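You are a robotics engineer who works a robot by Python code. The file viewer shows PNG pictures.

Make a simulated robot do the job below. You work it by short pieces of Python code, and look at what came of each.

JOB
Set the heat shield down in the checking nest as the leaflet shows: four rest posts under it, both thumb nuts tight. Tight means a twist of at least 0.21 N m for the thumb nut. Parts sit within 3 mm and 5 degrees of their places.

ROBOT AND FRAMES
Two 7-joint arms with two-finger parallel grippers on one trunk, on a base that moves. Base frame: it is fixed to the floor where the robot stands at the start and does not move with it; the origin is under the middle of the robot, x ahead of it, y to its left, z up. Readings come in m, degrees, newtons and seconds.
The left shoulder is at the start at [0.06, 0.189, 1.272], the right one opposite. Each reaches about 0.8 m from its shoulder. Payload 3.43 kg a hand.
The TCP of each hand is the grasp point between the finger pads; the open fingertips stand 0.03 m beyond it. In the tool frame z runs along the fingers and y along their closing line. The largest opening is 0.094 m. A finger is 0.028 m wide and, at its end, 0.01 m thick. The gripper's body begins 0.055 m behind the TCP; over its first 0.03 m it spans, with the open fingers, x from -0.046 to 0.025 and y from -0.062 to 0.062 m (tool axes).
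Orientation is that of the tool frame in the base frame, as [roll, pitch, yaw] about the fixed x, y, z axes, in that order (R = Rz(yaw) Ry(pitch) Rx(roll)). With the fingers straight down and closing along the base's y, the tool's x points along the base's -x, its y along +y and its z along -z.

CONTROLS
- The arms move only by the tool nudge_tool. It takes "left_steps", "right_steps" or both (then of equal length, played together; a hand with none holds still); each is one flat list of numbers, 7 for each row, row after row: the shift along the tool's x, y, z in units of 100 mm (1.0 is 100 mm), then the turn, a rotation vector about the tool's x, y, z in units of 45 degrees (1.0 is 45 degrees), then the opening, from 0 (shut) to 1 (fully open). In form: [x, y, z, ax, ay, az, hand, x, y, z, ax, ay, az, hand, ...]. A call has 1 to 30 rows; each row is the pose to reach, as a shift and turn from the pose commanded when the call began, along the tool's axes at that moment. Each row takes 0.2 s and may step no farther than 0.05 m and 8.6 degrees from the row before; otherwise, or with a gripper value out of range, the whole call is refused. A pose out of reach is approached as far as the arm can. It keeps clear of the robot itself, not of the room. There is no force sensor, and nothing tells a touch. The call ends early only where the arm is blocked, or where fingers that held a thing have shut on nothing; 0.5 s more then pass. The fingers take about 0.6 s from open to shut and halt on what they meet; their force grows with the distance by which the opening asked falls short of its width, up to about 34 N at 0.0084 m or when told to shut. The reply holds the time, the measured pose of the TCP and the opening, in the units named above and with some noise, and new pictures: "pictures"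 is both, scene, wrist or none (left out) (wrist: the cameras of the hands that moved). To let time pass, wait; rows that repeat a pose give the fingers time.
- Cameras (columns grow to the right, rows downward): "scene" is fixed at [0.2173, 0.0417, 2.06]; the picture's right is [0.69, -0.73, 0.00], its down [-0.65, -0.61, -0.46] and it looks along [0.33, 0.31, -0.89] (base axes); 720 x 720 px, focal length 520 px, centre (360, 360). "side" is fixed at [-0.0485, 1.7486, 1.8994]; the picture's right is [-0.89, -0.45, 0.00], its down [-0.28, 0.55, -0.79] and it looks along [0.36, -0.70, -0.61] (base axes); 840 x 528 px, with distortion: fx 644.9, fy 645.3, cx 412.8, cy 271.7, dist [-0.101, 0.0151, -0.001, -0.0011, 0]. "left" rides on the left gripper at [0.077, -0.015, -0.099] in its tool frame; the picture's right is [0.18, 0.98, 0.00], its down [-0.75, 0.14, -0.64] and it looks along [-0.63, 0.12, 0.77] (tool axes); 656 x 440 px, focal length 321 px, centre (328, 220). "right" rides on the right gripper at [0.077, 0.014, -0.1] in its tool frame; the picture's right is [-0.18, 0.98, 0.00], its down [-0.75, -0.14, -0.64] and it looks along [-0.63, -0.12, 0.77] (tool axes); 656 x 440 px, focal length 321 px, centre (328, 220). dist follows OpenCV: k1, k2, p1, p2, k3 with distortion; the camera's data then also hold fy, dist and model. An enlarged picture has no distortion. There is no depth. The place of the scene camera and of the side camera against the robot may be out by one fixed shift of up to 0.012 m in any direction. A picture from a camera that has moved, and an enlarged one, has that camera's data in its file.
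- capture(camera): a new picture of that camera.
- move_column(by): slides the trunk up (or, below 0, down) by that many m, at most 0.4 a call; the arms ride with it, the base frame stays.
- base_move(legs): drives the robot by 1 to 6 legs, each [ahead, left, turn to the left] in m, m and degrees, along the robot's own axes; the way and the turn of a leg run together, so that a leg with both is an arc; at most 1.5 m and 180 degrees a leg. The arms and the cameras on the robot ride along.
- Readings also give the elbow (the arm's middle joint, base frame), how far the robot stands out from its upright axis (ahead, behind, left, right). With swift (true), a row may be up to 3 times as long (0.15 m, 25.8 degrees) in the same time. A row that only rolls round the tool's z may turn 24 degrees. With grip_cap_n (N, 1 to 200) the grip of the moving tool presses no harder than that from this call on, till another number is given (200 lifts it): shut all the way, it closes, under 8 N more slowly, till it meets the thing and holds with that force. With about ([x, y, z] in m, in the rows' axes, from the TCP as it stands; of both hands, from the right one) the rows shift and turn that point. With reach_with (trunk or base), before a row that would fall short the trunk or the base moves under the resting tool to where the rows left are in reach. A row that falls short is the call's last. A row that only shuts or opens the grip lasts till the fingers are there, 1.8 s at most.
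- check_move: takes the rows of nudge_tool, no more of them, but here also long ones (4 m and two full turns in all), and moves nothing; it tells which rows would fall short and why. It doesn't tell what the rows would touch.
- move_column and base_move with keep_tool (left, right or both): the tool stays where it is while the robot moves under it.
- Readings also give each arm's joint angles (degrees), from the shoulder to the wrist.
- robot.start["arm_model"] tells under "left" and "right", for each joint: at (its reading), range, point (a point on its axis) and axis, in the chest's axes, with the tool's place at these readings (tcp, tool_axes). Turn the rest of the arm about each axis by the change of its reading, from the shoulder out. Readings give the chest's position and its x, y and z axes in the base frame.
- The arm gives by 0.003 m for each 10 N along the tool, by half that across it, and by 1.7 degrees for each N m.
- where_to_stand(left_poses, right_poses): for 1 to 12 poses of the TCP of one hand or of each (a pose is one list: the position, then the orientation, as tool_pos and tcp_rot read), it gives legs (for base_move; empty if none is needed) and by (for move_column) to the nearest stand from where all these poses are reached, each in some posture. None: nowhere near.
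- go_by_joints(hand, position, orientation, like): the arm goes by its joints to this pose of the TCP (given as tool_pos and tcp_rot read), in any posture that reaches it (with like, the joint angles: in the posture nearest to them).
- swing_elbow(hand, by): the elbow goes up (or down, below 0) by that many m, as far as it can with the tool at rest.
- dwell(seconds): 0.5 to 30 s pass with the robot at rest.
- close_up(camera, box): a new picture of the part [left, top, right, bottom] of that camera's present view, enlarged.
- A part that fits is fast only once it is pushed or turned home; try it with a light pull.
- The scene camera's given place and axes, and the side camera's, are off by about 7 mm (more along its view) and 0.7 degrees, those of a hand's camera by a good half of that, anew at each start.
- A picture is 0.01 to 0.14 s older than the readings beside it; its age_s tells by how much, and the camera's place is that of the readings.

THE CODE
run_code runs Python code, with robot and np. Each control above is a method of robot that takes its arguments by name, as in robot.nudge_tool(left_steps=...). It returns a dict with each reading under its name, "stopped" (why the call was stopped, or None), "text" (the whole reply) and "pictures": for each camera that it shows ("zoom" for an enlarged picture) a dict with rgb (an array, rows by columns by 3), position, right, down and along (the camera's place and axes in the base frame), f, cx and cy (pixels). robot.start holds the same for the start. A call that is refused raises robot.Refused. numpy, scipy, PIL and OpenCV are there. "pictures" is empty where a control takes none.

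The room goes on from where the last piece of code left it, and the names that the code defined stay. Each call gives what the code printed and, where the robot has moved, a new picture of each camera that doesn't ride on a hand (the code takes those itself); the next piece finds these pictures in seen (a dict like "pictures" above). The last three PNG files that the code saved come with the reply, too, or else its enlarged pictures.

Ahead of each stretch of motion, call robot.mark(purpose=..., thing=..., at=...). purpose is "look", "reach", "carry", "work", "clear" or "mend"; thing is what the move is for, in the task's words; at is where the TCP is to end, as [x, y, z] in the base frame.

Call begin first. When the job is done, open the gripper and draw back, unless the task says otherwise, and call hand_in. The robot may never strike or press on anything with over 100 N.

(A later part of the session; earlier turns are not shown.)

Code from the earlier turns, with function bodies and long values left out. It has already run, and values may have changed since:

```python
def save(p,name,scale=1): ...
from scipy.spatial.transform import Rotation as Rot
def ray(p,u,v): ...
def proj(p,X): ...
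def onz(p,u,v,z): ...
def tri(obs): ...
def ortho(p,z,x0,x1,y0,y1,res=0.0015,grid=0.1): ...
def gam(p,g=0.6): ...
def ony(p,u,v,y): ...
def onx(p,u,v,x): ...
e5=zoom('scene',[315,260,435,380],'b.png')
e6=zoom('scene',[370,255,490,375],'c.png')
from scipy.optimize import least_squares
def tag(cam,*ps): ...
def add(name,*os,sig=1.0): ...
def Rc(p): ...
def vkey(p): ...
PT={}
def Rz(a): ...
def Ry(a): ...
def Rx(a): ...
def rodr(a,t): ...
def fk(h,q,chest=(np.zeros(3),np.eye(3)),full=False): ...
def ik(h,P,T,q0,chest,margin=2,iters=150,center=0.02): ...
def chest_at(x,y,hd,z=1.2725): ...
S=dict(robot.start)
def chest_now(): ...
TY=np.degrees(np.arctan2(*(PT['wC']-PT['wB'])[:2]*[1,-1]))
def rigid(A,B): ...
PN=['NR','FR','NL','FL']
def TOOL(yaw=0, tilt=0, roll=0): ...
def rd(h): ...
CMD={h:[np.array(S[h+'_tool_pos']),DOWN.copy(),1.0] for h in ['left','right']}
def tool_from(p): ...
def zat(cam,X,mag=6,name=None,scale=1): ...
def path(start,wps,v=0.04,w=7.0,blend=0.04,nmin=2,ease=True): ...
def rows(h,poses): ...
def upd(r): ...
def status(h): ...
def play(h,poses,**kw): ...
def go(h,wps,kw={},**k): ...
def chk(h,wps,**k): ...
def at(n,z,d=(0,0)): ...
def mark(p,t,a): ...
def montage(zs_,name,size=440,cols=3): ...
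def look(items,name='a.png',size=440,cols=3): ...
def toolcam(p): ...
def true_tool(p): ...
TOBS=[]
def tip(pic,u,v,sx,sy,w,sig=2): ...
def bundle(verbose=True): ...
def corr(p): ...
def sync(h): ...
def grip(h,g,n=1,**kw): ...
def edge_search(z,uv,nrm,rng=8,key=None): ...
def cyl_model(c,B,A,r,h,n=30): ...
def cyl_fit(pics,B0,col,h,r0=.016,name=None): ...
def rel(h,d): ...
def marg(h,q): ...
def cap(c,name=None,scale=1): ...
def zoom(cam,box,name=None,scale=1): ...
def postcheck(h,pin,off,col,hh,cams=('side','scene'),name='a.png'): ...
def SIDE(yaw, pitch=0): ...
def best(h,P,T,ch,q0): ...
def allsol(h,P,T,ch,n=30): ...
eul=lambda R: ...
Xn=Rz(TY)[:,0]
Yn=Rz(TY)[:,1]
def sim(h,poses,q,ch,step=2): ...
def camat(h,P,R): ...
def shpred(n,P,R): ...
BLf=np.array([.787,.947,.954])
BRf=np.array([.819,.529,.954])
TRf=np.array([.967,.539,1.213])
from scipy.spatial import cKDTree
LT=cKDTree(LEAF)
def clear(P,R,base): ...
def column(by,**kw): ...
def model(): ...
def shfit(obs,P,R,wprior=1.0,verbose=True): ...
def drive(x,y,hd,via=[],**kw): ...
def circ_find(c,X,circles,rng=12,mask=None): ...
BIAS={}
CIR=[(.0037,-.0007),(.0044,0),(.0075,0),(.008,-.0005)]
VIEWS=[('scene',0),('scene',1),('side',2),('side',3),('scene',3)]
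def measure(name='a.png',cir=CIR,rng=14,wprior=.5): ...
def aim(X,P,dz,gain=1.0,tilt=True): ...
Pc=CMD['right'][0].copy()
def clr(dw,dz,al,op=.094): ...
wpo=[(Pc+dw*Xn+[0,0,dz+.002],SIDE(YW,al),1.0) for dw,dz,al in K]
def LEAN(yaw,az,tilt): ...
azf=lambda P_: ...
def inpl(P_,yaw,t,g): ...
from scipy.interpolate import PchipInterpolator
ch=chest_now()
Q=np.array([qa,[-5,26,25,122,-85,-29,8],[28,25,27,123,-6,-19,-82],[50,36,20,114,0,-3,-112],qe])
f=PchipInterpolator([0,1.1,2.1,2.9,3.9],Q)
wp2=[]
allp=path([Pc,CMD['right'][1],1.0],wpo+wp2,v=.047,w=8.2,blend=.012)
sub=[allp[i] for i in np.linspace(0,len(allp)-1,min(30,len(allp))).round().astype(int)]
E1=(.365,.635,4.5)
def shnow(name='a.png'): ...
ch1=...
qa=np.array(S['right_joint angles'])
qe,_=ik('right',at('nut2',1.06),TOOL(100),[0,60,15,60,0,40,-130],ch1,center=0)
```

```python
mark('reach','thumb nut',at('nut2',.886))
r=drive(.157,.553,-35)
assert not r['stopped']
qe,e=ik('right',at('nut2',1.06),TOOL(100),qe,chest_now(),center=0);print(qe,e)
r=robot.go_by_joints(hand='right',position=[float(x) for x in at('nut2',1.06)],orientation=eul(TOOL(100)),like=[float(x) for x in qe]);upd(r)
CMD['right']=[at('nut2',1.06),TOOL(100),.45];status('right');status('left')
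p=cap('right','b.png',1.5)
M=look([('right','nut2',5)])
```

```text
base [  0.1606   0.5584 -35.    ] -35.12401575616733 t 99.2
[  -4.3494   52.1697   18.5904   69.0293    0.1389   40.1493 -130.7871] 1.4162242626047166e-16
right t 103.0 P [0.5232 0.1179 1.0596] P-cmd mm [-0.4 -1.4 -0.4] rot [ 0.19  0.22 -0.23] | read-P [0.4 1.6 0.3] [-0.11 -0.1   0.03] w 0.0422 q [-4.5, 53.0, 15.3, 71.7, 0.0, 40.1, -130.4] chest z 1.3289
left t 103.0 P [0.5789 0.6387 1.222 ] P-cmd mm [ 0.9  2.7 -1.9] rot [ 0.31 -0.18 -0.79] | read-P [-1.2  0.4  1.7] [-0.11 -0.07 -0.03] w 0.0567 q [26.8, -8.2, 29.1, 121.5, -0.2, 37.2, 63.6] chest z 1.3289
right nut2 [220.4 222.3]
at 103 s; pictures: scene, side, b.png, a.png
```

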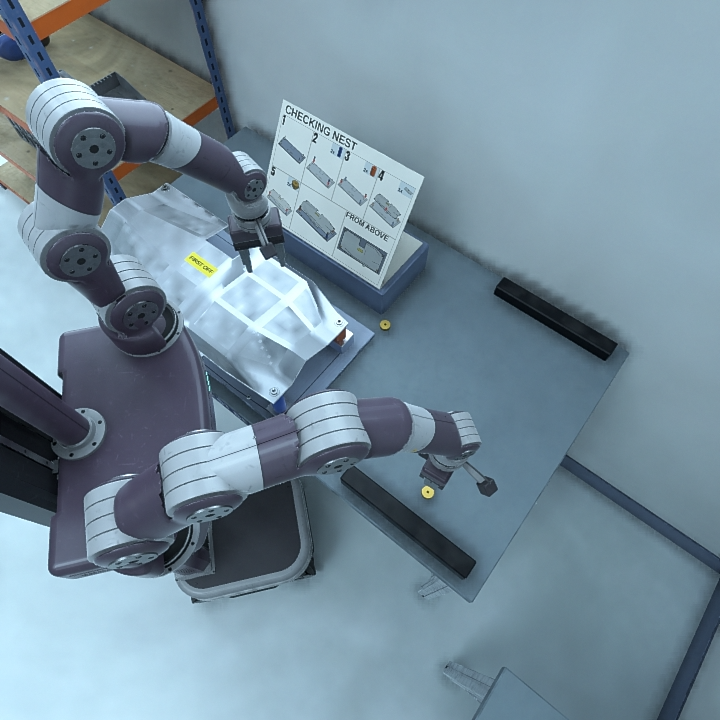

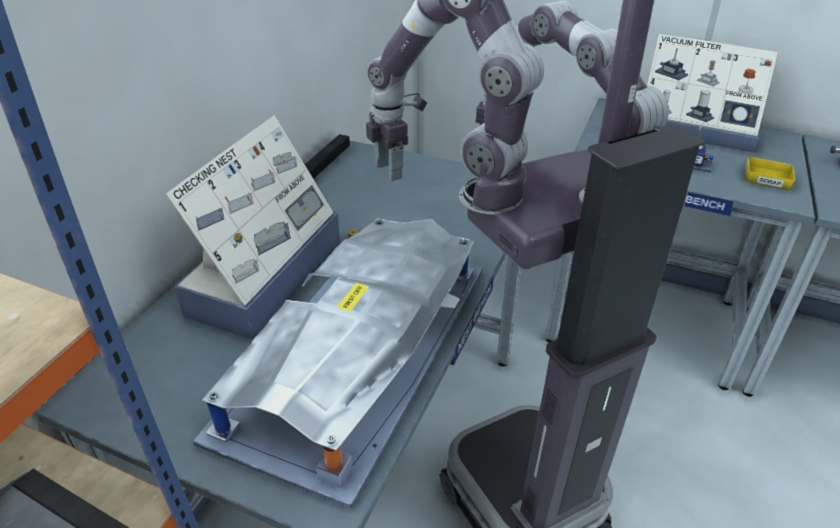

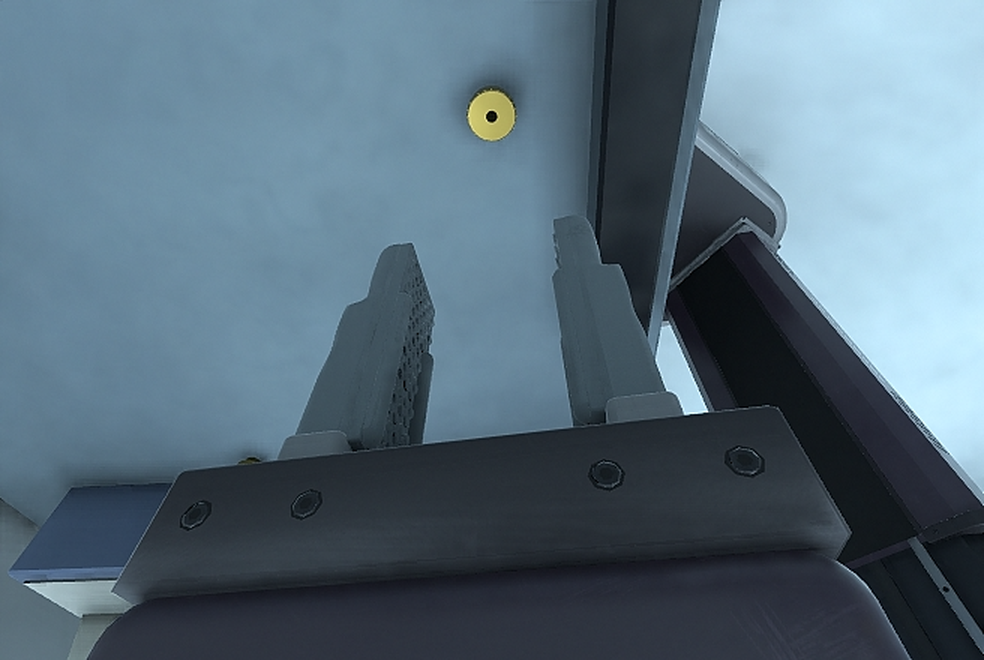

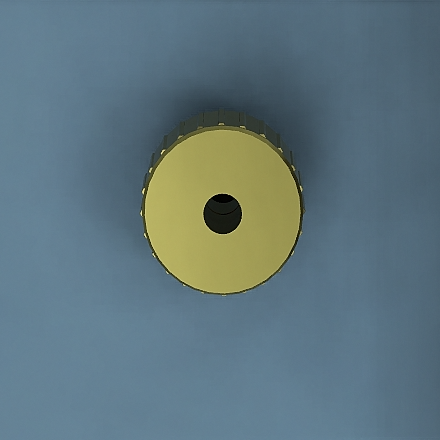

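```python
add('nut2',(M[0],222.5,214))
d=onz(corr(M[0]),222.5,214,PT['nut2'][2])-true_tool(p)[0];print(d)
r=go('right',[(rel('right',[d[0]*1e3,d[1]*1e3,-152]),None,None)],v=.035)
p=cap('right');P,R=true_tool(p)
z=zat('right',PT['nut2'],4,'a.png');c=corr(z)
uv,s_=circ_find(c,PT['nut2'],[(.0033,0)],30);Xc=onz(c,*uv,PT['nut2'][2]);print(uv,s_,(Xc-P)*1e3,R.T@(Xc-P)*1e3)
for r_ in list(np.arange(.003,.0037,.0001))+list(np.arange(.013,.0148,.0001)): print('%.4f:%.1f'%(r_,circ_find(c,Xc,[(r_,0)],1)[1]),end=' ')
print()
c=corr(zat('scene',PT['nut2']))
for r_ in np.arange(.013,.0148,.0001): print('%.4f:%.1f'%(r_,circ_find(c,PT['nut2'],[(r_,0)],.5)[1]),end=' ')
pL=cap('left','b.png',1.5)
```

```text
[ 0.      0.0001 -0.19  ]
right t 104.7 P [0.5238 0.1182 0.9079] P-cmd mm [ 0.1 -1.2 -0.1] rot [ 0.2   0.3  -0.32] | read-P [-0.3  0.4  0.5] [-0.02 -0.17  0.02] w 0.0422 q [-4.5, 77.0, 15.2, 55.1, 0.1, 32.7, -130.3] chest z 1.329
[320.2589 200.5243] 7.253462646608473 [  0.6114  -1.5297 -38.3427] [ 1.7757 -0.5217 38.3334]
0.0030:3.4 0.0031:4.3 0.0032:6.3 0.0033:7.7 0.0034:6.5 0.0035:4.3 0.0036:3.4 0.0037:1.4 0.0130:1.9 0.0131:2.6 0.0132:3.0 0.0133:4.3 0.0134:5.0 0.0135:3.8 0.0136:3.6 0.0137:3.7 0.0138:3.4 0.0139:3.9 0.0140:3.1 0.0141:2.5 0.0142:2.1 0.0143:2.0 0.0144:1.8 0.0145:1.3 0.0146:1.1 0.0147:1.0 0.0148:0.9 
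0.0130:1.0 0.0131:1.0 0.0132:1.0 0.0133:1.0 0.0134:1.0 0.0135:1.0 0.0136:1.0 0.0137:1.0 0.0138:1.1 0.0139:1.1 0.0140:1.1 0.0141:1.2 0.0142:1.2 0.0143:1.3 0.0144:1.3 0.0145:1.3 0.0146:1.3 0.0147:1.3 0.0148:1.3
at 105 s; pictures: scene, side, a.png, b.png
```

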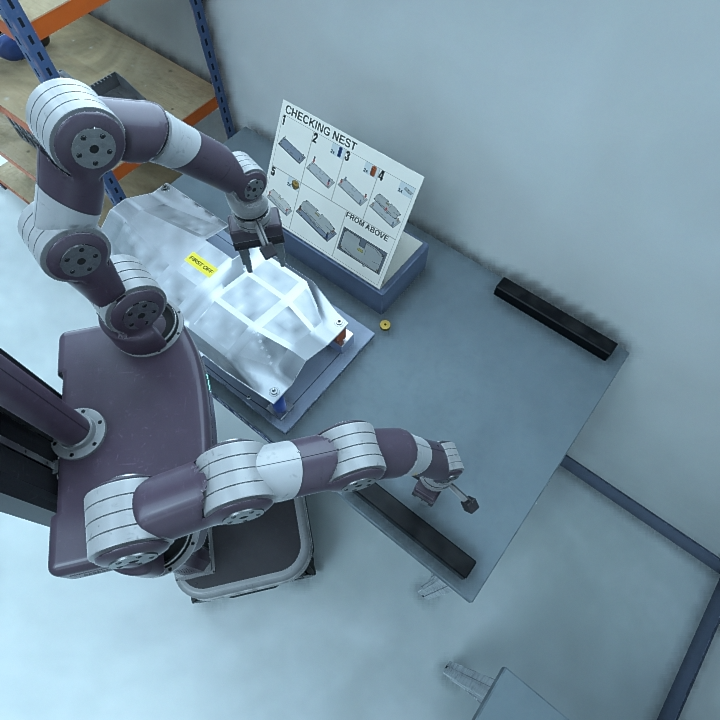

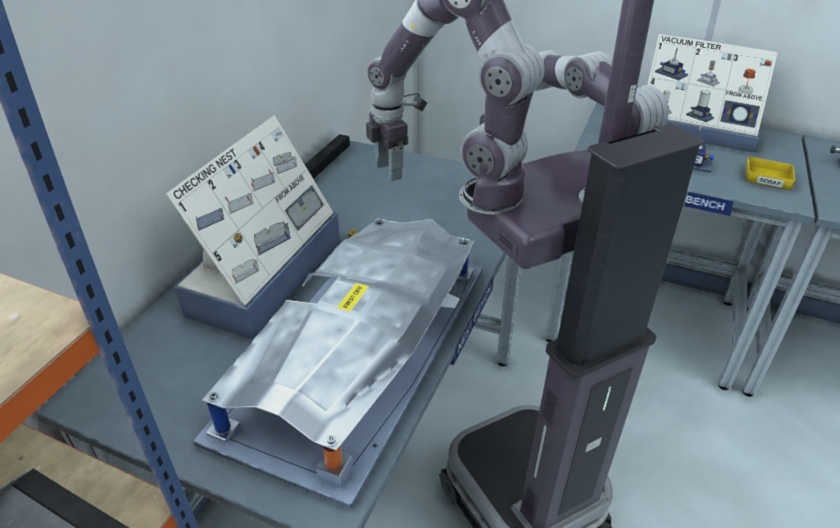

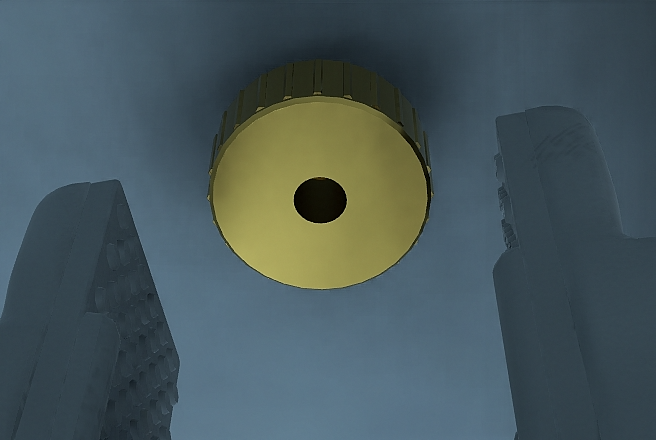

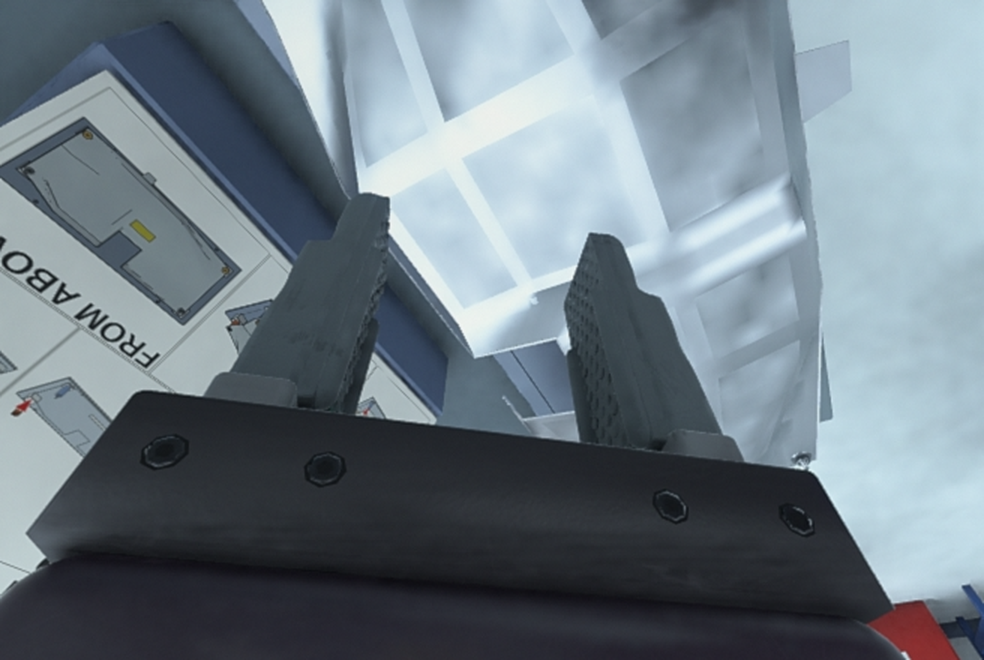

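```python
def nutfit(c,X0,r=None,Rm=np.eye(3),rng=5):
    """fit the bright top face of a nut; r given -> free depth, else free radius"""
    a=np.linspace(0,2*np.pi,96,endpoint=False);N=np.c_[np.cos(a),np.sin(a),0*a]@Rm.T;x=np.r_[X0*1e3,(r or .0134)*1e3];x0=x.copy()
    ring=lambda x,rr:proj(c,x[:3]*1e-3+N*rr*1e-3)
    for rg in(rng,2.5,2):
        E=[]
        for rr in(x[3],3.3):
            uv=ring(x,rr);t=np.roll(uv,-1,0)-np.roll(uv,1,0);n=np.c_[t[:,1],-t[:,0]];n/=np.linalg.norm(n,axis=1)[:,None];e,g,_=edge_search(c,uv,n,rg);E.append((e,n,g>5))
        def res(y): return np.concatenate([((ring(y,rr)-e)*n).sum(1)[ok]/.4 for rr,(e,n,ok) in zip((y[3],y[4]),E)]+[[(y[3]-x0[3])/.001 if r else (y[2]-x0[2])/.01]])
        s=least_squares(res,np.r_[x,3.3],loss='soft_l1');x=s.x[:4]
    return x[:3]*1e-3,s.x[3:],[int(e[2].sum()) for e in E],float(np.median(np.abs(s.fun))*.4)
c=corr(M[0]);print(nutfit(c,onz(c,222.5,214,PT['nut2'][2])))
c=corr(z);print(nutfit(c,Xc))
for zc_,nm in((e5,'nut1'),(e6,'nut1')): print(nutfit(corr(zc_),PT[nm],rng=2.5))
add('nut2',(z,320.3,200.5));tip(z,119,179,1,-1,.0422);tip(z,180,352,-1,-1,.0422);tip(z,495,117,1,1,.0422)
bundle()
P,R=true_tool(z);print(PT['nut2'],R.T@(PT['nut2']-P)*1e3,(PT['nut2']-P)*1e3)
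```

```text
(array([0.5232, 0.118 , 0.8696]), array([13.4559,  3.3202]), [96, 96], 0.12548825042688444)
(array([0.5244, 0.1166, 0.8696]), array([13.391 ,  3.3095]), [96, 96], 0.17105175885350635)
(array([0.79  , 0.4816, 0.8696]), array([13.5106,  3.1831]), [96, 96], 0.03653206414883588)
(array([0.79  , 0.4816, 0.8696]), array([13.5015,  3.1826]), [96, 96], 0.018126372421885317)
rms 0.44 tool rms 1.04 [ 0.0137  0.0294  0.0008  0.0239  0.0217  0.0395 -0.0643] view rms [0.77 0.65 0.68 0.5  0.42 0.35]
scene [ 0.6 -5.9 10.1] [-0.06  0.24  0.83] | side [ 0.1 -3.8 -8.9] [-0.01 -0.09 -0.05] | left [2.6 0.1 3. ] [-0.06 -0.15 -0.19] | right [ 2.1 -3.7 -5.2] [-0.06 -0.28 -0.31]
stands [[0.0, 0.0, 0.0], [0.14, -0.19, -0.01], [-0.33, 0.27, -0.09], [0.0, 0.0, 0.0], [-0.12, 1.46, 0.02]]
[0.5241 0.1192 0.8694] [ 1.1521 -0.6134 38.8323] [  0.5763  -0.8689 -38.8402]
at 105 s; pictures: none, as the robot has not moved
```

```python
del TOBS[-3:];bundle(False)
def nut_in_tool(h,guess=(0,0,17),name=None):
    p=cap(h);t=toolcam(p);X0=np.array(guess)*1e-3;u,v=proj(t,X0);z=zoom(h,[u-82,v-55,u+82,v+55],name);c=toolcam(z)
    uv,s_=circ_find(c,X0,[(.0033,0),(.0135,0)],30);o,d=ray(c,*uv);X1=o+d*(X0[2]-o[2])/d[2]
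    X,rr,n,m_=nutfit(c,X1,.0135,rng=6);print(h,'nut top in tool mm',(X*1e3).round(2),rr.round(2),n,round(m_,2));return X,z
lev=lambda h,a,b:Rot.from_rotvec(np.radians([a,b,0])).as_matrix()@CMD[h][1]
r=go('right',[(rel('right',[.6,-.9,-22.3]),lev('right',-.15,-.2),None)],v=.01)
X,z=nut_in_tool('right',name='a.png')
```

```text
right t 106.0 P [0.5229 0.1176 0.8861] P-cmd mm [-1.4 -0.9  0.4] rot [0.01 0.25 0.07] | read-P [1.  1.3 0.5] [-0.04 -0.19  0.03] w 0.0422 q [-4.5, 81.5, 14.3, 51.5, -0.2, 32.4, -130.6] chest z 1.3289
right nut top in tool mm [-0.55 -0.6  17.38] [13.5   3.34] [96, 96] 0.09
at 106 s; pictures: scene, side, a.png
```

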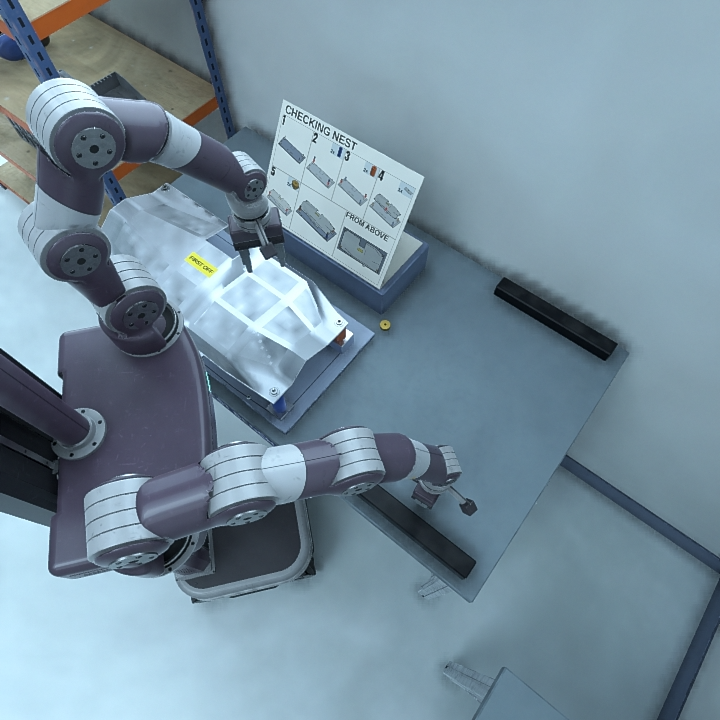

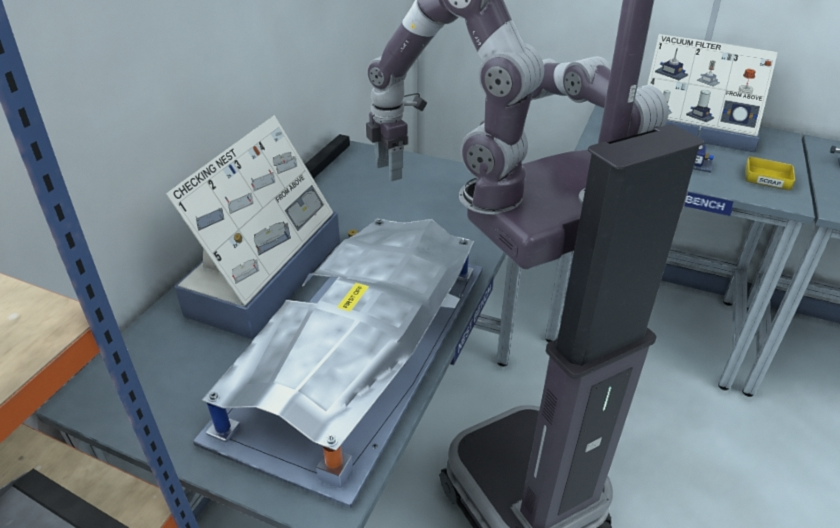

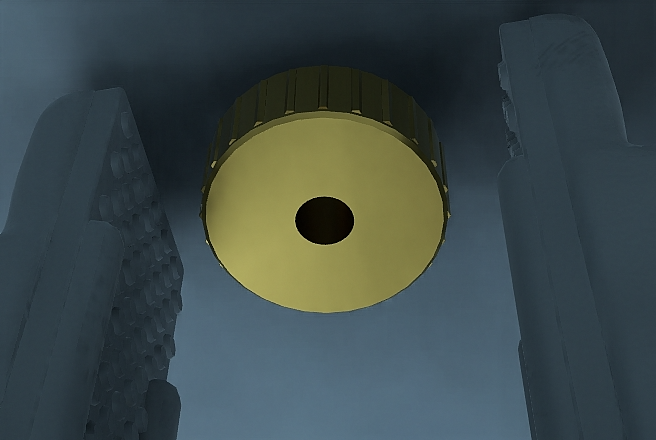

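```python
grip('right',0.0,grip_cap_n=20)
NT={};NT['right'],z=nut_in_tool('right',name='a.png')
def boxpts(x0,x1,y0,y1,z0,z1,s=.003): return np.stack(np.meshgrid(*[np.linspace(a,b,int((b-a)/s)+2) for a,b in((x0,x1),(y0,y1),(z0,z1))]),-1).reshape(-1,3)
BX=boxpts(0,.12,0,.15,.075,.096)@Rz(TY).T+[.8137,.5148,.851]
a_,b_=np.meshgrid(np.linspace(0,.4,70),np.linspace(0,1,100));LF=BRf+a_.reshape(-1,1)*(BLf-BRf)+b_.reshape(-1,1)*(TRf-BRf)
OT=cKDTree(np.vstack([BX,LF]));PLT=cKDTree(boxpts(-.03,0,0,.05,0,.014,.001)@Rz(TY).T+[.7535,.4835,.851])
parts={'body':boxpts(-.025,.025,-.051,.051,-.105,-.055),'sidebox':boxpts(-.046,-.025,-.019,.019,-.1,-.058),'cam':np.array([[.085,-.015,-.108]])}
for yw in(-92,-97,-102,-107,-112):
    P_=at('nut1',.8865);T=TOOL(yw);fing=np.vstack([boxpts(-.014,.014,.019,.030,.015,.03,.002),boxpts(-.014,.014,-.030,-.019,.015,.03,.002)])
    print(yw,{k_:round(OT.query(P_+v_@T.T)[0].min()-(.021 if k_=='cam' else 0),4) for k_,v_ in parts.items()},'finger-plate',round(PLT.query(P_+fing@T.T)[0].min(),4))
P,R=sync('left');print(np.degrees(Rot.from_matrix(R@CMD['left'][1].T).as_rotvec()))
wpl=[([.72,.51,1.13],TOOL(-40),.5),(at('nut1',1.03,(-.004,-.004)),TOOL(-101),.41),(at('nut1',.915,(-.001,-.001)),None,None)]
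chk('left',wpl,w=8)
```

```text
right t 106.9 P [0.5237 0.118  0.8864] P-cmd mm [-0.6 -0.5  0.7] rot [0.01 0.54 0.06] | read-P [ 0.4  0.6 -0.2] [ 0.   -0.16  0.14] w 0.0268 q [-4.5, 82.0, 14.0, 51.0, -0.3, 33.0, -130.5] chest z 1.3289
right nut top in tool mm [-1.1  -0.01 17.05] [13.5   3.34] [74, 96] 0.11
-92 {'body': np.float64(0.0092), 'sidebox': np.float64(0.0593), 'cam': np.float64(0.0319)} finger-plate 0.0069
-97 {'body': np.float64(0.011), 'sidebox': np.float64(0.061), 'cam': np.float64(0.0253)} finger-plate 0.0068
-102 {'body': np.float64(0.0126), 'sidebox': np.float64(0.0626), 'cam': np.float64(0.0188)} finger-plate 0.0065
-107 {'body': np.float64(0.0138), 'sidebox': np.float64(0.0638), 'cam': np.float64(0.0124)} finger-plate 0.0058
-112 {'body': np.float64(0.0148), 'sidebox': np.float64(0.0648), 'cam': np.float64(0.006)} finger-plate 0.0049
[ 0.3064 -0.1722 -0.773 ]
25 every row is in reach
at 107 s; pictures: scene, side, a.png
```

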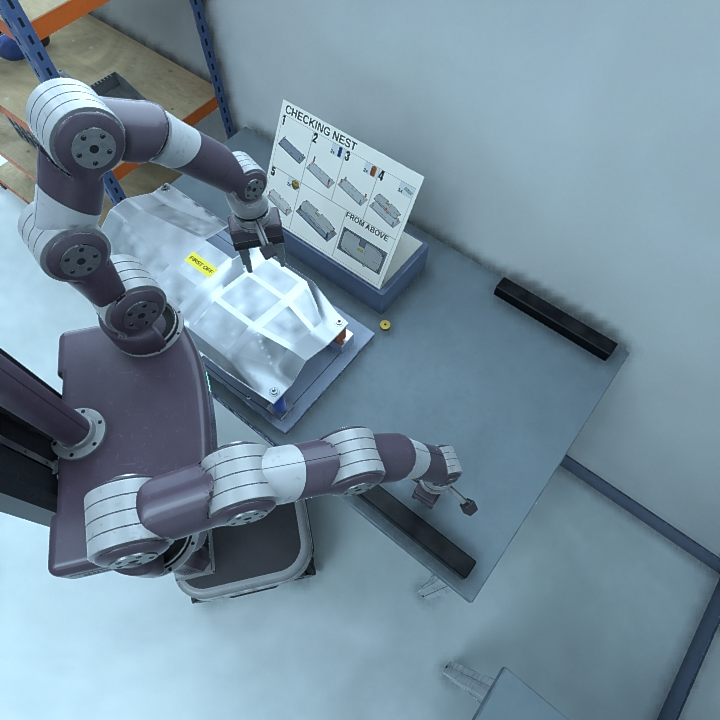

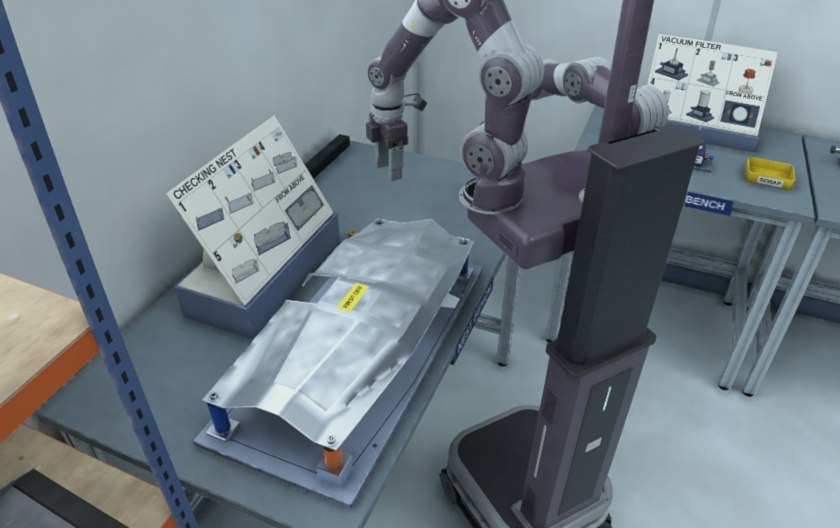

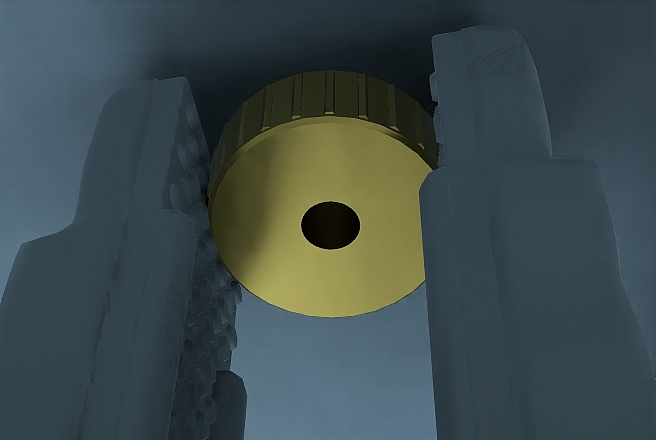

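```python
mark('reach','other thumb nut',at('nut1',.8865))
r=go('left',wpl,w=8)
p=cap('left','b.png',1.5);P,R=true_tool(p);g=R.T@(PT['nut1']-P)*1e3;print(g)
X,z=nut_in_tool('left',g,'a.png');print('world offset',R@X*1e3)
M=look([('scene',PT['nut1']+[0,0,.06],4),('side',PT['nut1']+[0,0,.06],5)],'c.png')
```

```text
left t 113.1 P [0.7875 0.4741 0.9176] P-cmd mm [-1.8 -6.3  2.6] rot [ 0.07 -0.35 -0.7 ] | read-P [ 0.7  1.8 -1. ] [ 0.08  0.12 -0.2 ] w 0.0383 q [11.7, 78.8, 16.7, 46.0, -0.4, 38.2, -78.2] chest z 1.3323
[ 5.7099  1.6791 48.2189]
left nut top in tool mm [ 6.72  1.17 47.78] [13.5   3.32] [85, 96] 0.11
world offset [  2.7992   6.4085 -47.7516]
scene [0.7903 0.4814 0.9294] [220.3 220.5]
side [0.7903 0.4814 0.9294] [660.9 220.7]
at 113 s; pictures: scene, side, b.png, a.png, c.png
```

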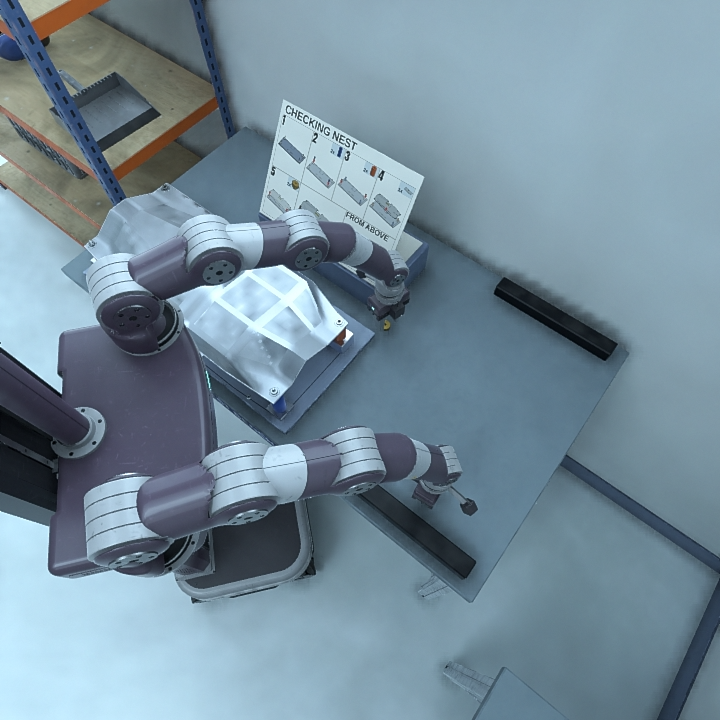

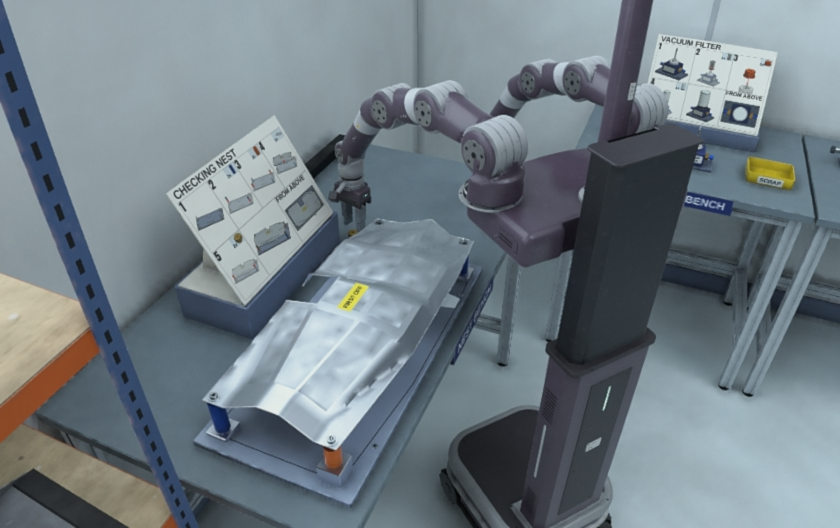

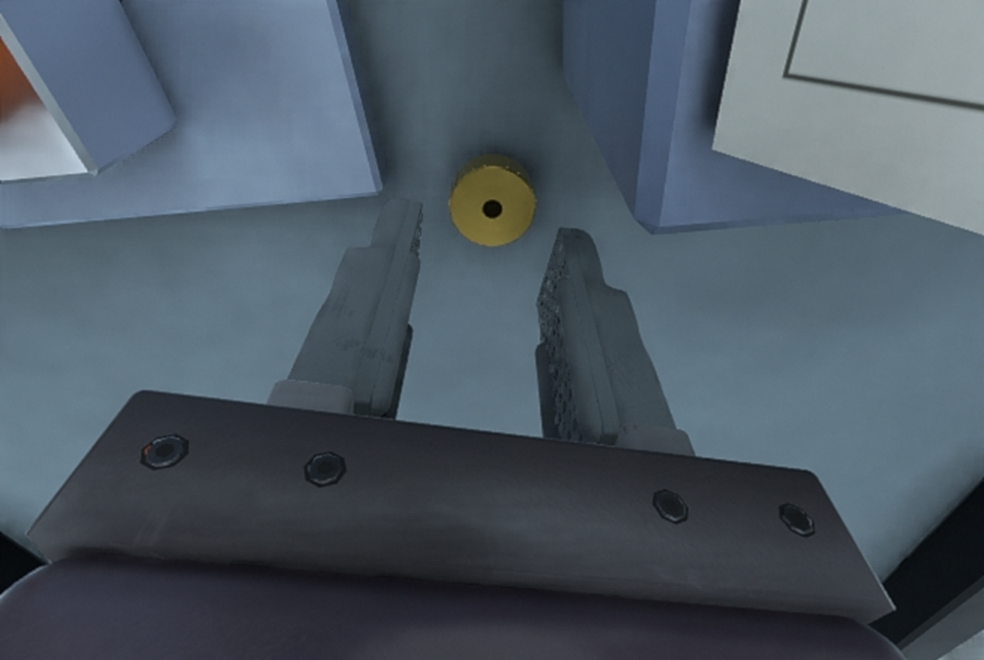

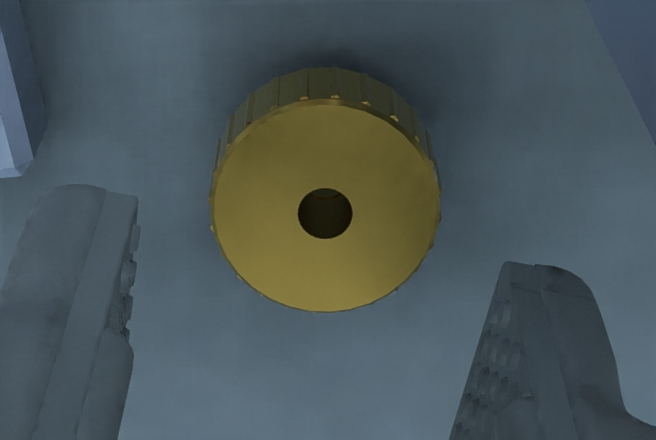

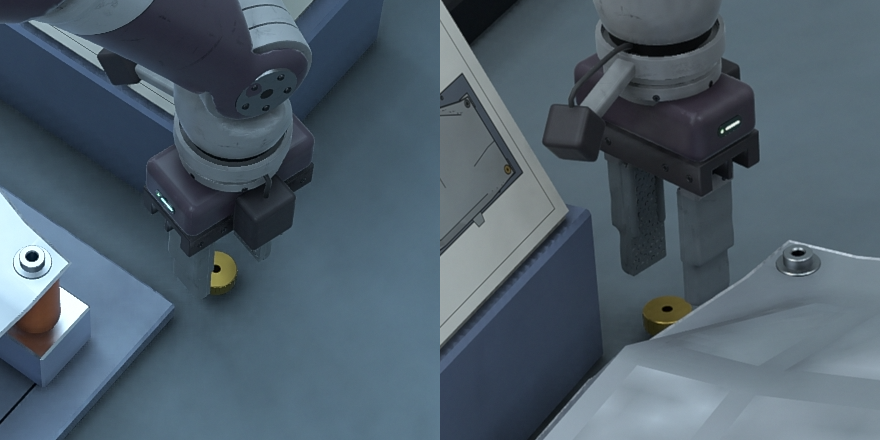

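```python
CMD['left'][1]=Rz(-.65)@CMD['left'][1]
Rl=Rz(1)@lev('left',-.1,.25)
r=go('left',[(rel('left',[2.7,6.2,-12]),Rl,None),(rel('left',[2.7,6.2,-30.8]),Rl,None)],v=.008,blend=.003)
X,z=nut_in_tool('left',name='a.png')
M=look([('scene',PT['nut1']+[0,0,.06],4),('side',PT['nut1']+[0,0,.06],5)],'c.png')
```

```text
left t 115.0 P [0.7909 0.4801 0.8868] P-cmd mm [-1.1 -6.5  2.6] rot [ 0.21 -0.27 -0.2 ] | read-P [-0.4  1.7 -0.3] [ 0.09 -0.02 -0.15] w 0.0383 q [12.5, 86.4, 13.9, 40.2, -0.4, 39.3, -78.3] chest z 1.3323
left nut top in tool mm [-0.2   0.02 17.11] [13.5   3.32] [93, 96] 0.13
scene [0.7903 0.4814 0.9294] [220.3 220.5]
side [0.7903 0.4814 0.9294] [660.9 220.7]
at 115 s; pictures: scene, side, a.png, c.png
```

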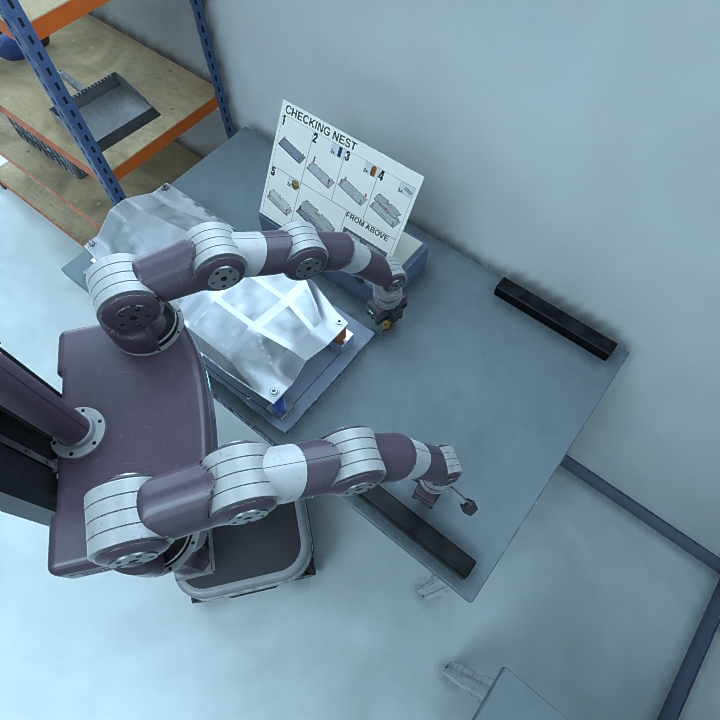

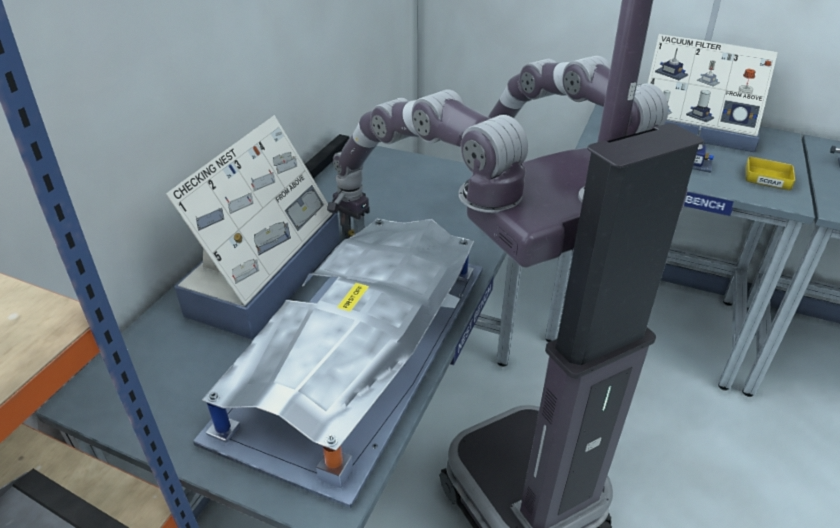

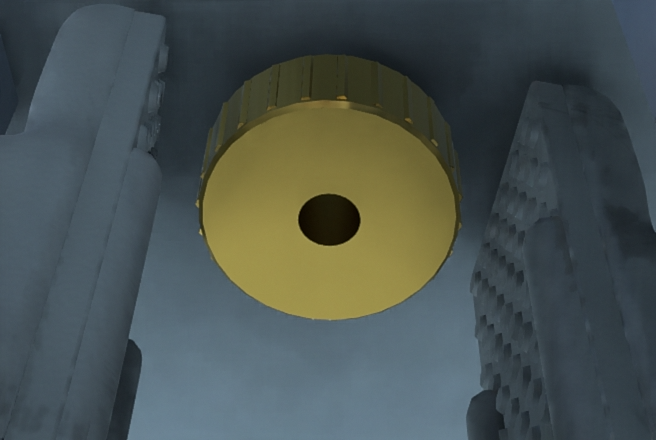

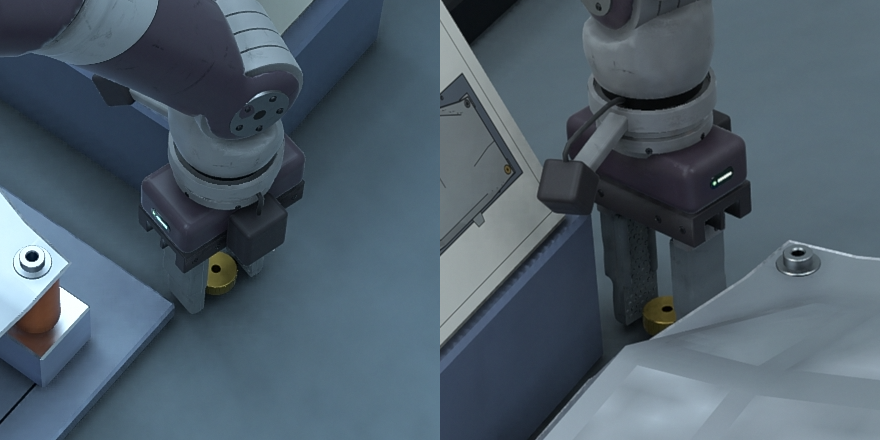

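```python
grip('left',0.0,grip_cap_n=20)
NT['left'],z=nut_in_tool('left')
def play2(pp,quiet=False,**kw):
    r=robot.nudge_tool(**{h+'_steps':rows(h,pp[h]) for h in pp},**kw);upd(r)
    for h in pp:
        CMD[h]=list(pp[h][-1])
        if not quiet: status(h)
    return r
def pathn(h,wp,n,**k):
    for s_ in np.arange(1,.1,-.005):
        ps=path(CMD[h],wp,v=.048*s_,w=8.4*s_,**k)
        if len(ps)>=n: return ps
oL=np.array([.002,.002,-.001])
wl=[(rel('left',[-6,-3,140]),TOOL(-88),None),([.70,.60,1.10],TOOL(-45),None),([.61,.92,1.10],TOOL(25),None),(at('NLtip',1.075)+oL,TOOL(100),None)]
wr=[(rel('right',[0,10,120]),TOOL(112),None),([.48,.36,1.075],TOOL(150),None),(at('NRtip',1.07),TOOL(180),None)]
pp={'left':pathn('left',wl,30,blend=.03),'right':pathn('right',wr,30)}
print([len(v) for v in pp.values()])
t=robot.check_move(**{h+'_steps':rows(h,pp[h]) for h in pp})['text'];print(t)
print([ (x[0].round(3).tolist(),round(min(OT.query(x[0]-[0,.005,0]+v_@x[1].T)[0].min()-(.021 if k_=='cam' else 0) for k_,v_ in parts.items()),3)) for x in pp['left'][:9]])
if t=='every row is in reach':
    mark('carry','both thumb nuts',at('NLtip',1.018))
    r=play2(pp)
    M=look([('left','NLtip',4),('right','NRtip',4),('side','NLtip',6),('scene','NRtip',6),('scene','NLtip',6),('side','NRtip',6)])
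```

```text
left t 115.8 P [0.7905 0.4807 0.8861] P-cmd mm [-1.5 -5.9  1.9] rot [ 0.21 -0.24 -0.32] | read-P [-0.1  0.6  0.8] [ 0.11  0.05 -0.03] w 0.0268 q [12.5, 86.5, 13.8, 40.1, -0.3, 39.7, -78.3] chest z 1.3323
left nut top in tool mm [ 0.43 -0.14 17.5 ] [13.5   3.32] [82, 96] 0.13
[30, 30]
every row is in reach
[([0.792, 0.486, 0.895], np.float64(0.012)), ([0.79, 0.486, 0.928], np.float64(0.029)), ([0.788, 0.485, 0.971], np.float64(0.034)), ([0.785, 0.486, 1.011], np.float64(0.049)), ([0.774, 0.499, 1.034], np.float64(0.065)), ([0.759, 0.52, 1.048], np.float64(0.082)), ([0.744, 0.54, 1.061], np.float64(0.096)), ([0.729, 0.561, 1.075], np.float64(0.114)), ([0.714, 0.582, 1.088], np.float64(0.133))]
left t 122.9 P [0.4072 1.1795 1.0756] P-cmd mm [ 0.2 -4.2  1.6] rot [ 0.23 -0.34 -0.26] | read-P [-0.2 -0.2 -0.1] [-0.06 -0.04 -0.04] w 0.0268 q [115.4, 52.6, 19.3, 61.8, 0.5, 45.8, 19.0] chest z 1.3325
right t 122.9 P [0.4398 0.5142 1.0701] P-cmd mm [ 0.6 -0.7  0.1] rot [-0.15 -0.22  0.14] | read-P [ 0.6  1.  -0.9] [0.15 0.02 0.06] w 0.0268 q [-58.6, 31.1, 29.6, 98.5, 0.0, 20.5, -156.6] chest z 1.3325
left NLtip [220.3 218.1]
right NRtip [660.2 219.8]
side NLtip [1100.1  220.4]
scene NRtip [220.5 660.7]
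scene NLtip [660.9 660.1]
side NRtip [1100.   660.6]
at 123 s; pictures: scene, side, a.png
```

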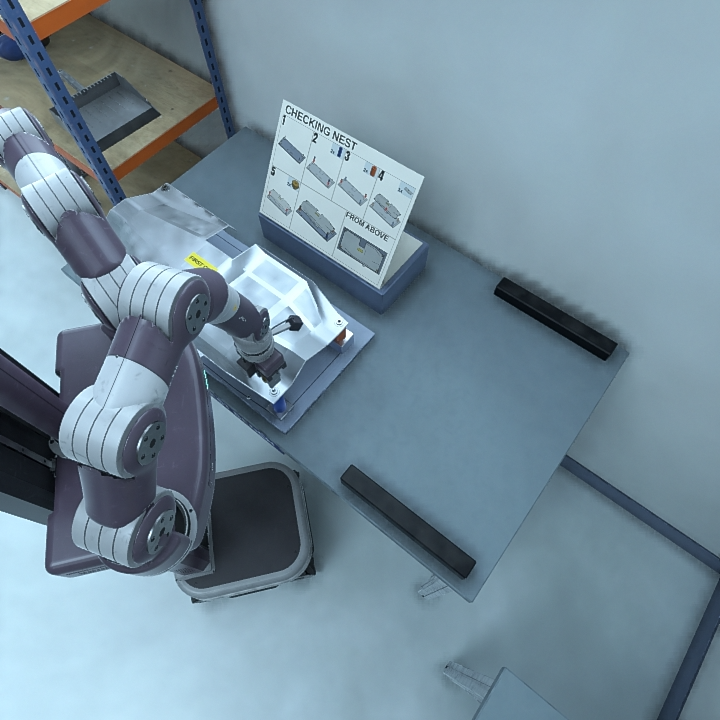

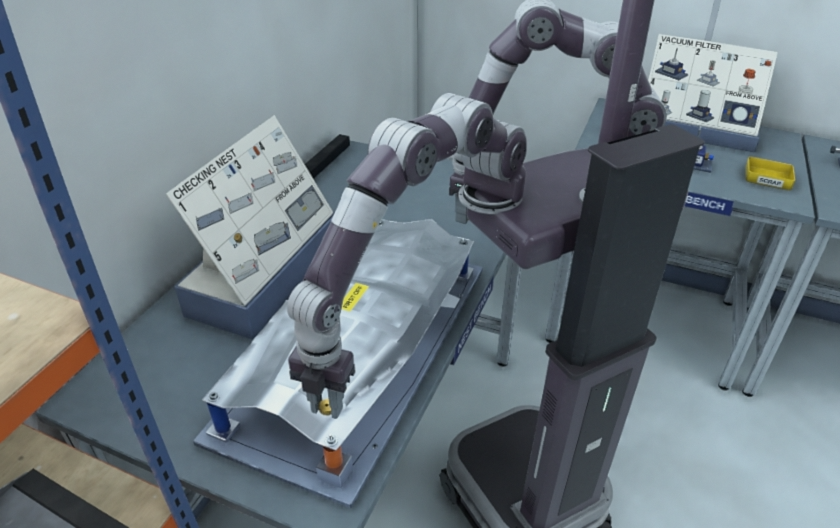

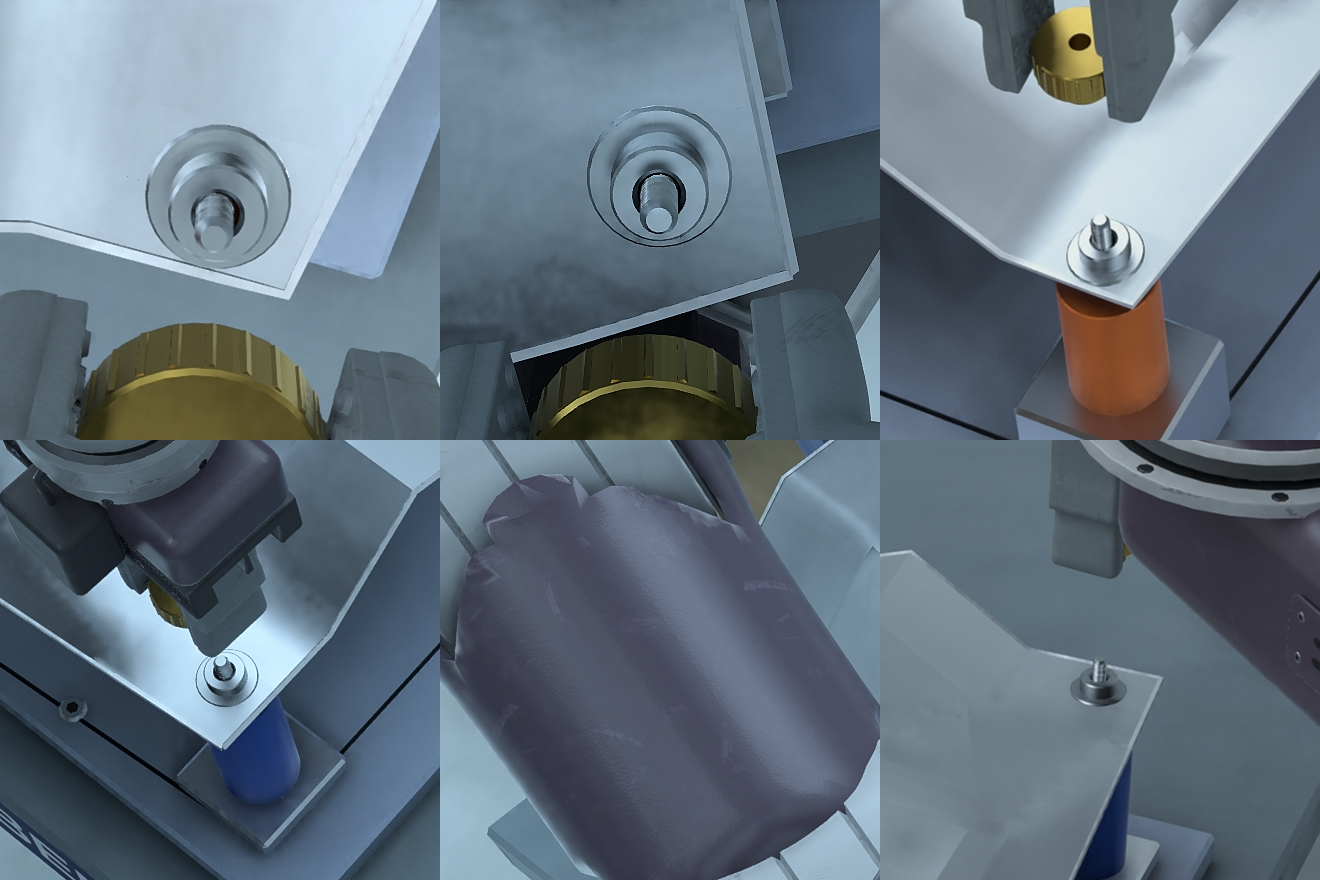

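```python
for h,j,uv,n in [('left',0,(213.5,237),'NLtip'),('right',1,(659,220.5),'NRtip')]:
    NT[h],_=nut_in_tool(h,NT[h]*1e3)
    c=corr(M[j]);P,R=true_tool(M[j])
    u2,s_=circ_find(c,onz(c,*uv,PT[n][2]),[(.002,0)],3);Xt=onz(c,*u2,PT[n][2]);print(u2,'stud-nut mm',((Xt-(P+R@NT[h]))*1e3).round(2),'cam err',((Xt-PT[n])*1e3).round(2))
    for r_,dz in[(.0075,-.0085),(.008,-.009),(.0115,-.016),(.012,-.0165),(.0125,-.0165)]:
        best_=max([circ_find(c,Xt+[0,0,dz],[(rr,0)],5)+(rr,) for rr in r_+np.array([-2e-4,-1e-4,0,1e-4,2e-4])],key=lambda a:a[1]);o,d=ray(c,*best_[0])
        tt=((Xt-o)[:2]@d[:2])/(d[:2]@d[:2]);print('  r',round(best_[2],4),'score',round(best_[1],1),((o+d*tt-Xt)*1e3).round(2))
save(np.zeros((8,8,3),np.uint8),'a.png')
```

```text
left nut top in tool mm [ 0.56 -0.14 17.36] [13.5   3.33] [74, 96] 0.23
[213.7 238.3] stud-nut mm [ -2.11   4.12 -76.2 ] cam err [-0.17  3.36  0.  ]
  r 0.0075 score 3.4 [-0.48 -0.16 -8.87]
  r 0.008 score 3.6 [-0.48 -0.16 -9.29]
  r 0.0117 score 4.4 [ -0.73  -0.24 -15.05]
  r 0.012 score 5.4 [ -0.46  -0.15 -15.57]
  r 0.0123 score 3.6 [ -0.11  -0.04 -15.49]
right nut top in tool mm [-0.87  0.06 16.7 ] [13.5   3.35] [70, 96] 0.14
[658.9 220.1] stud-nut mm [  0.51  -0.82 -71.37] cam err [-0.01  0.22  0.  ]
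  r 0.0075 score 5.7 [-0.   -0.01 -9.33]
  r 0.008 score 4.6 [-0.   -0.01 -9.76]
  r 0.0115 score 5.2 [ -0.    -0.02 -15.58]
  r 0.0121 score 4.8 [ -0.01  -0.03 -16.12]
  r 0.0123 score 3.0 [  0.04   0.21 -16.41]
at 123 s; pictures: a.png
```

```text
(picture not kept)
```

```python
def toolfit(h,hp,pairs,ext):
    """tool position from hand-camera sightings of world points and fixed-camera sightings of tool points"""
    P0,R=true_tool(hp);t=toolcam(hp)
    def res(x):
        P=P0+x*1e-3;o=[x/[4,4,1.5]]
        for Xw,uv in pairs: Y=R.T@(Xw-P);o.append((proj(t,Y)-uv)*((Y-t['position'])@t['along'])/t['f']/2e-4)
        for c,Y,uv in ext: Xw=P+R@Y;o.append((proj(c,Xw)-uv)*((Xw-c['position'])@c['along'])/c['f']/2e-4)
        return np.concatenate(o)
    s=least_squares(res,np.zeros(3));print(h,'fix',s.x.round(2),'res',(s.fun[3:]*.2).round(2));return P0+s.x*1e-3,R
c=corr(M[2]);P,R=true_tool(M[0]);uv,_=circ_find(c,P+R@NT['left'],[(.0033,0)],14);print(uv)
P,R=toolfit('left',M[0],[(PT['NLtip'],np.array([213.7,238.3]))],[(c,NT['left'],uv-BIAS['side',2]*c['f'])])
dL=PT['NLtip']-(P+R@NT['left']);print(dL*1e3)
P,R=true_tool(M[1]);dR=onz(corr(M[1]),658.9,220.1,PT['NRtip'][2])-(P+R@NT['right']);print(dR*1e3)
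for h in NT: print(h,np.degrees(Rot.from_matrix(true_tool(cap(h))[1]@TOOL(100 if h=='left' else 180).T).as_rotvec()),S[h+'_tcp_rot'])
print(S['chest axes'])
```

```text
[1079.8618   42.0762]
left fix [ 0.45 -3.39  0.44] res [ 0.26 -0.05  0.26  0.02]
[ -2.3958   4.151  -76.6388]
[  0.5085  -0.8237 -71.368 ]
right [-0.1465 -0.2207  0.1535] [180.0, -0.2, 0.2]
left [ 0.2258 -0.3392 -0.2388] [-179.6, 0.1, -80.3]
[[0.8189, -0.5739, 0.0004], [0.5739, 0.8189, -0.0025], [0.0011, 0.0023, 1.0]]
at 123 s; pictures: none, as the robot has not moved
```

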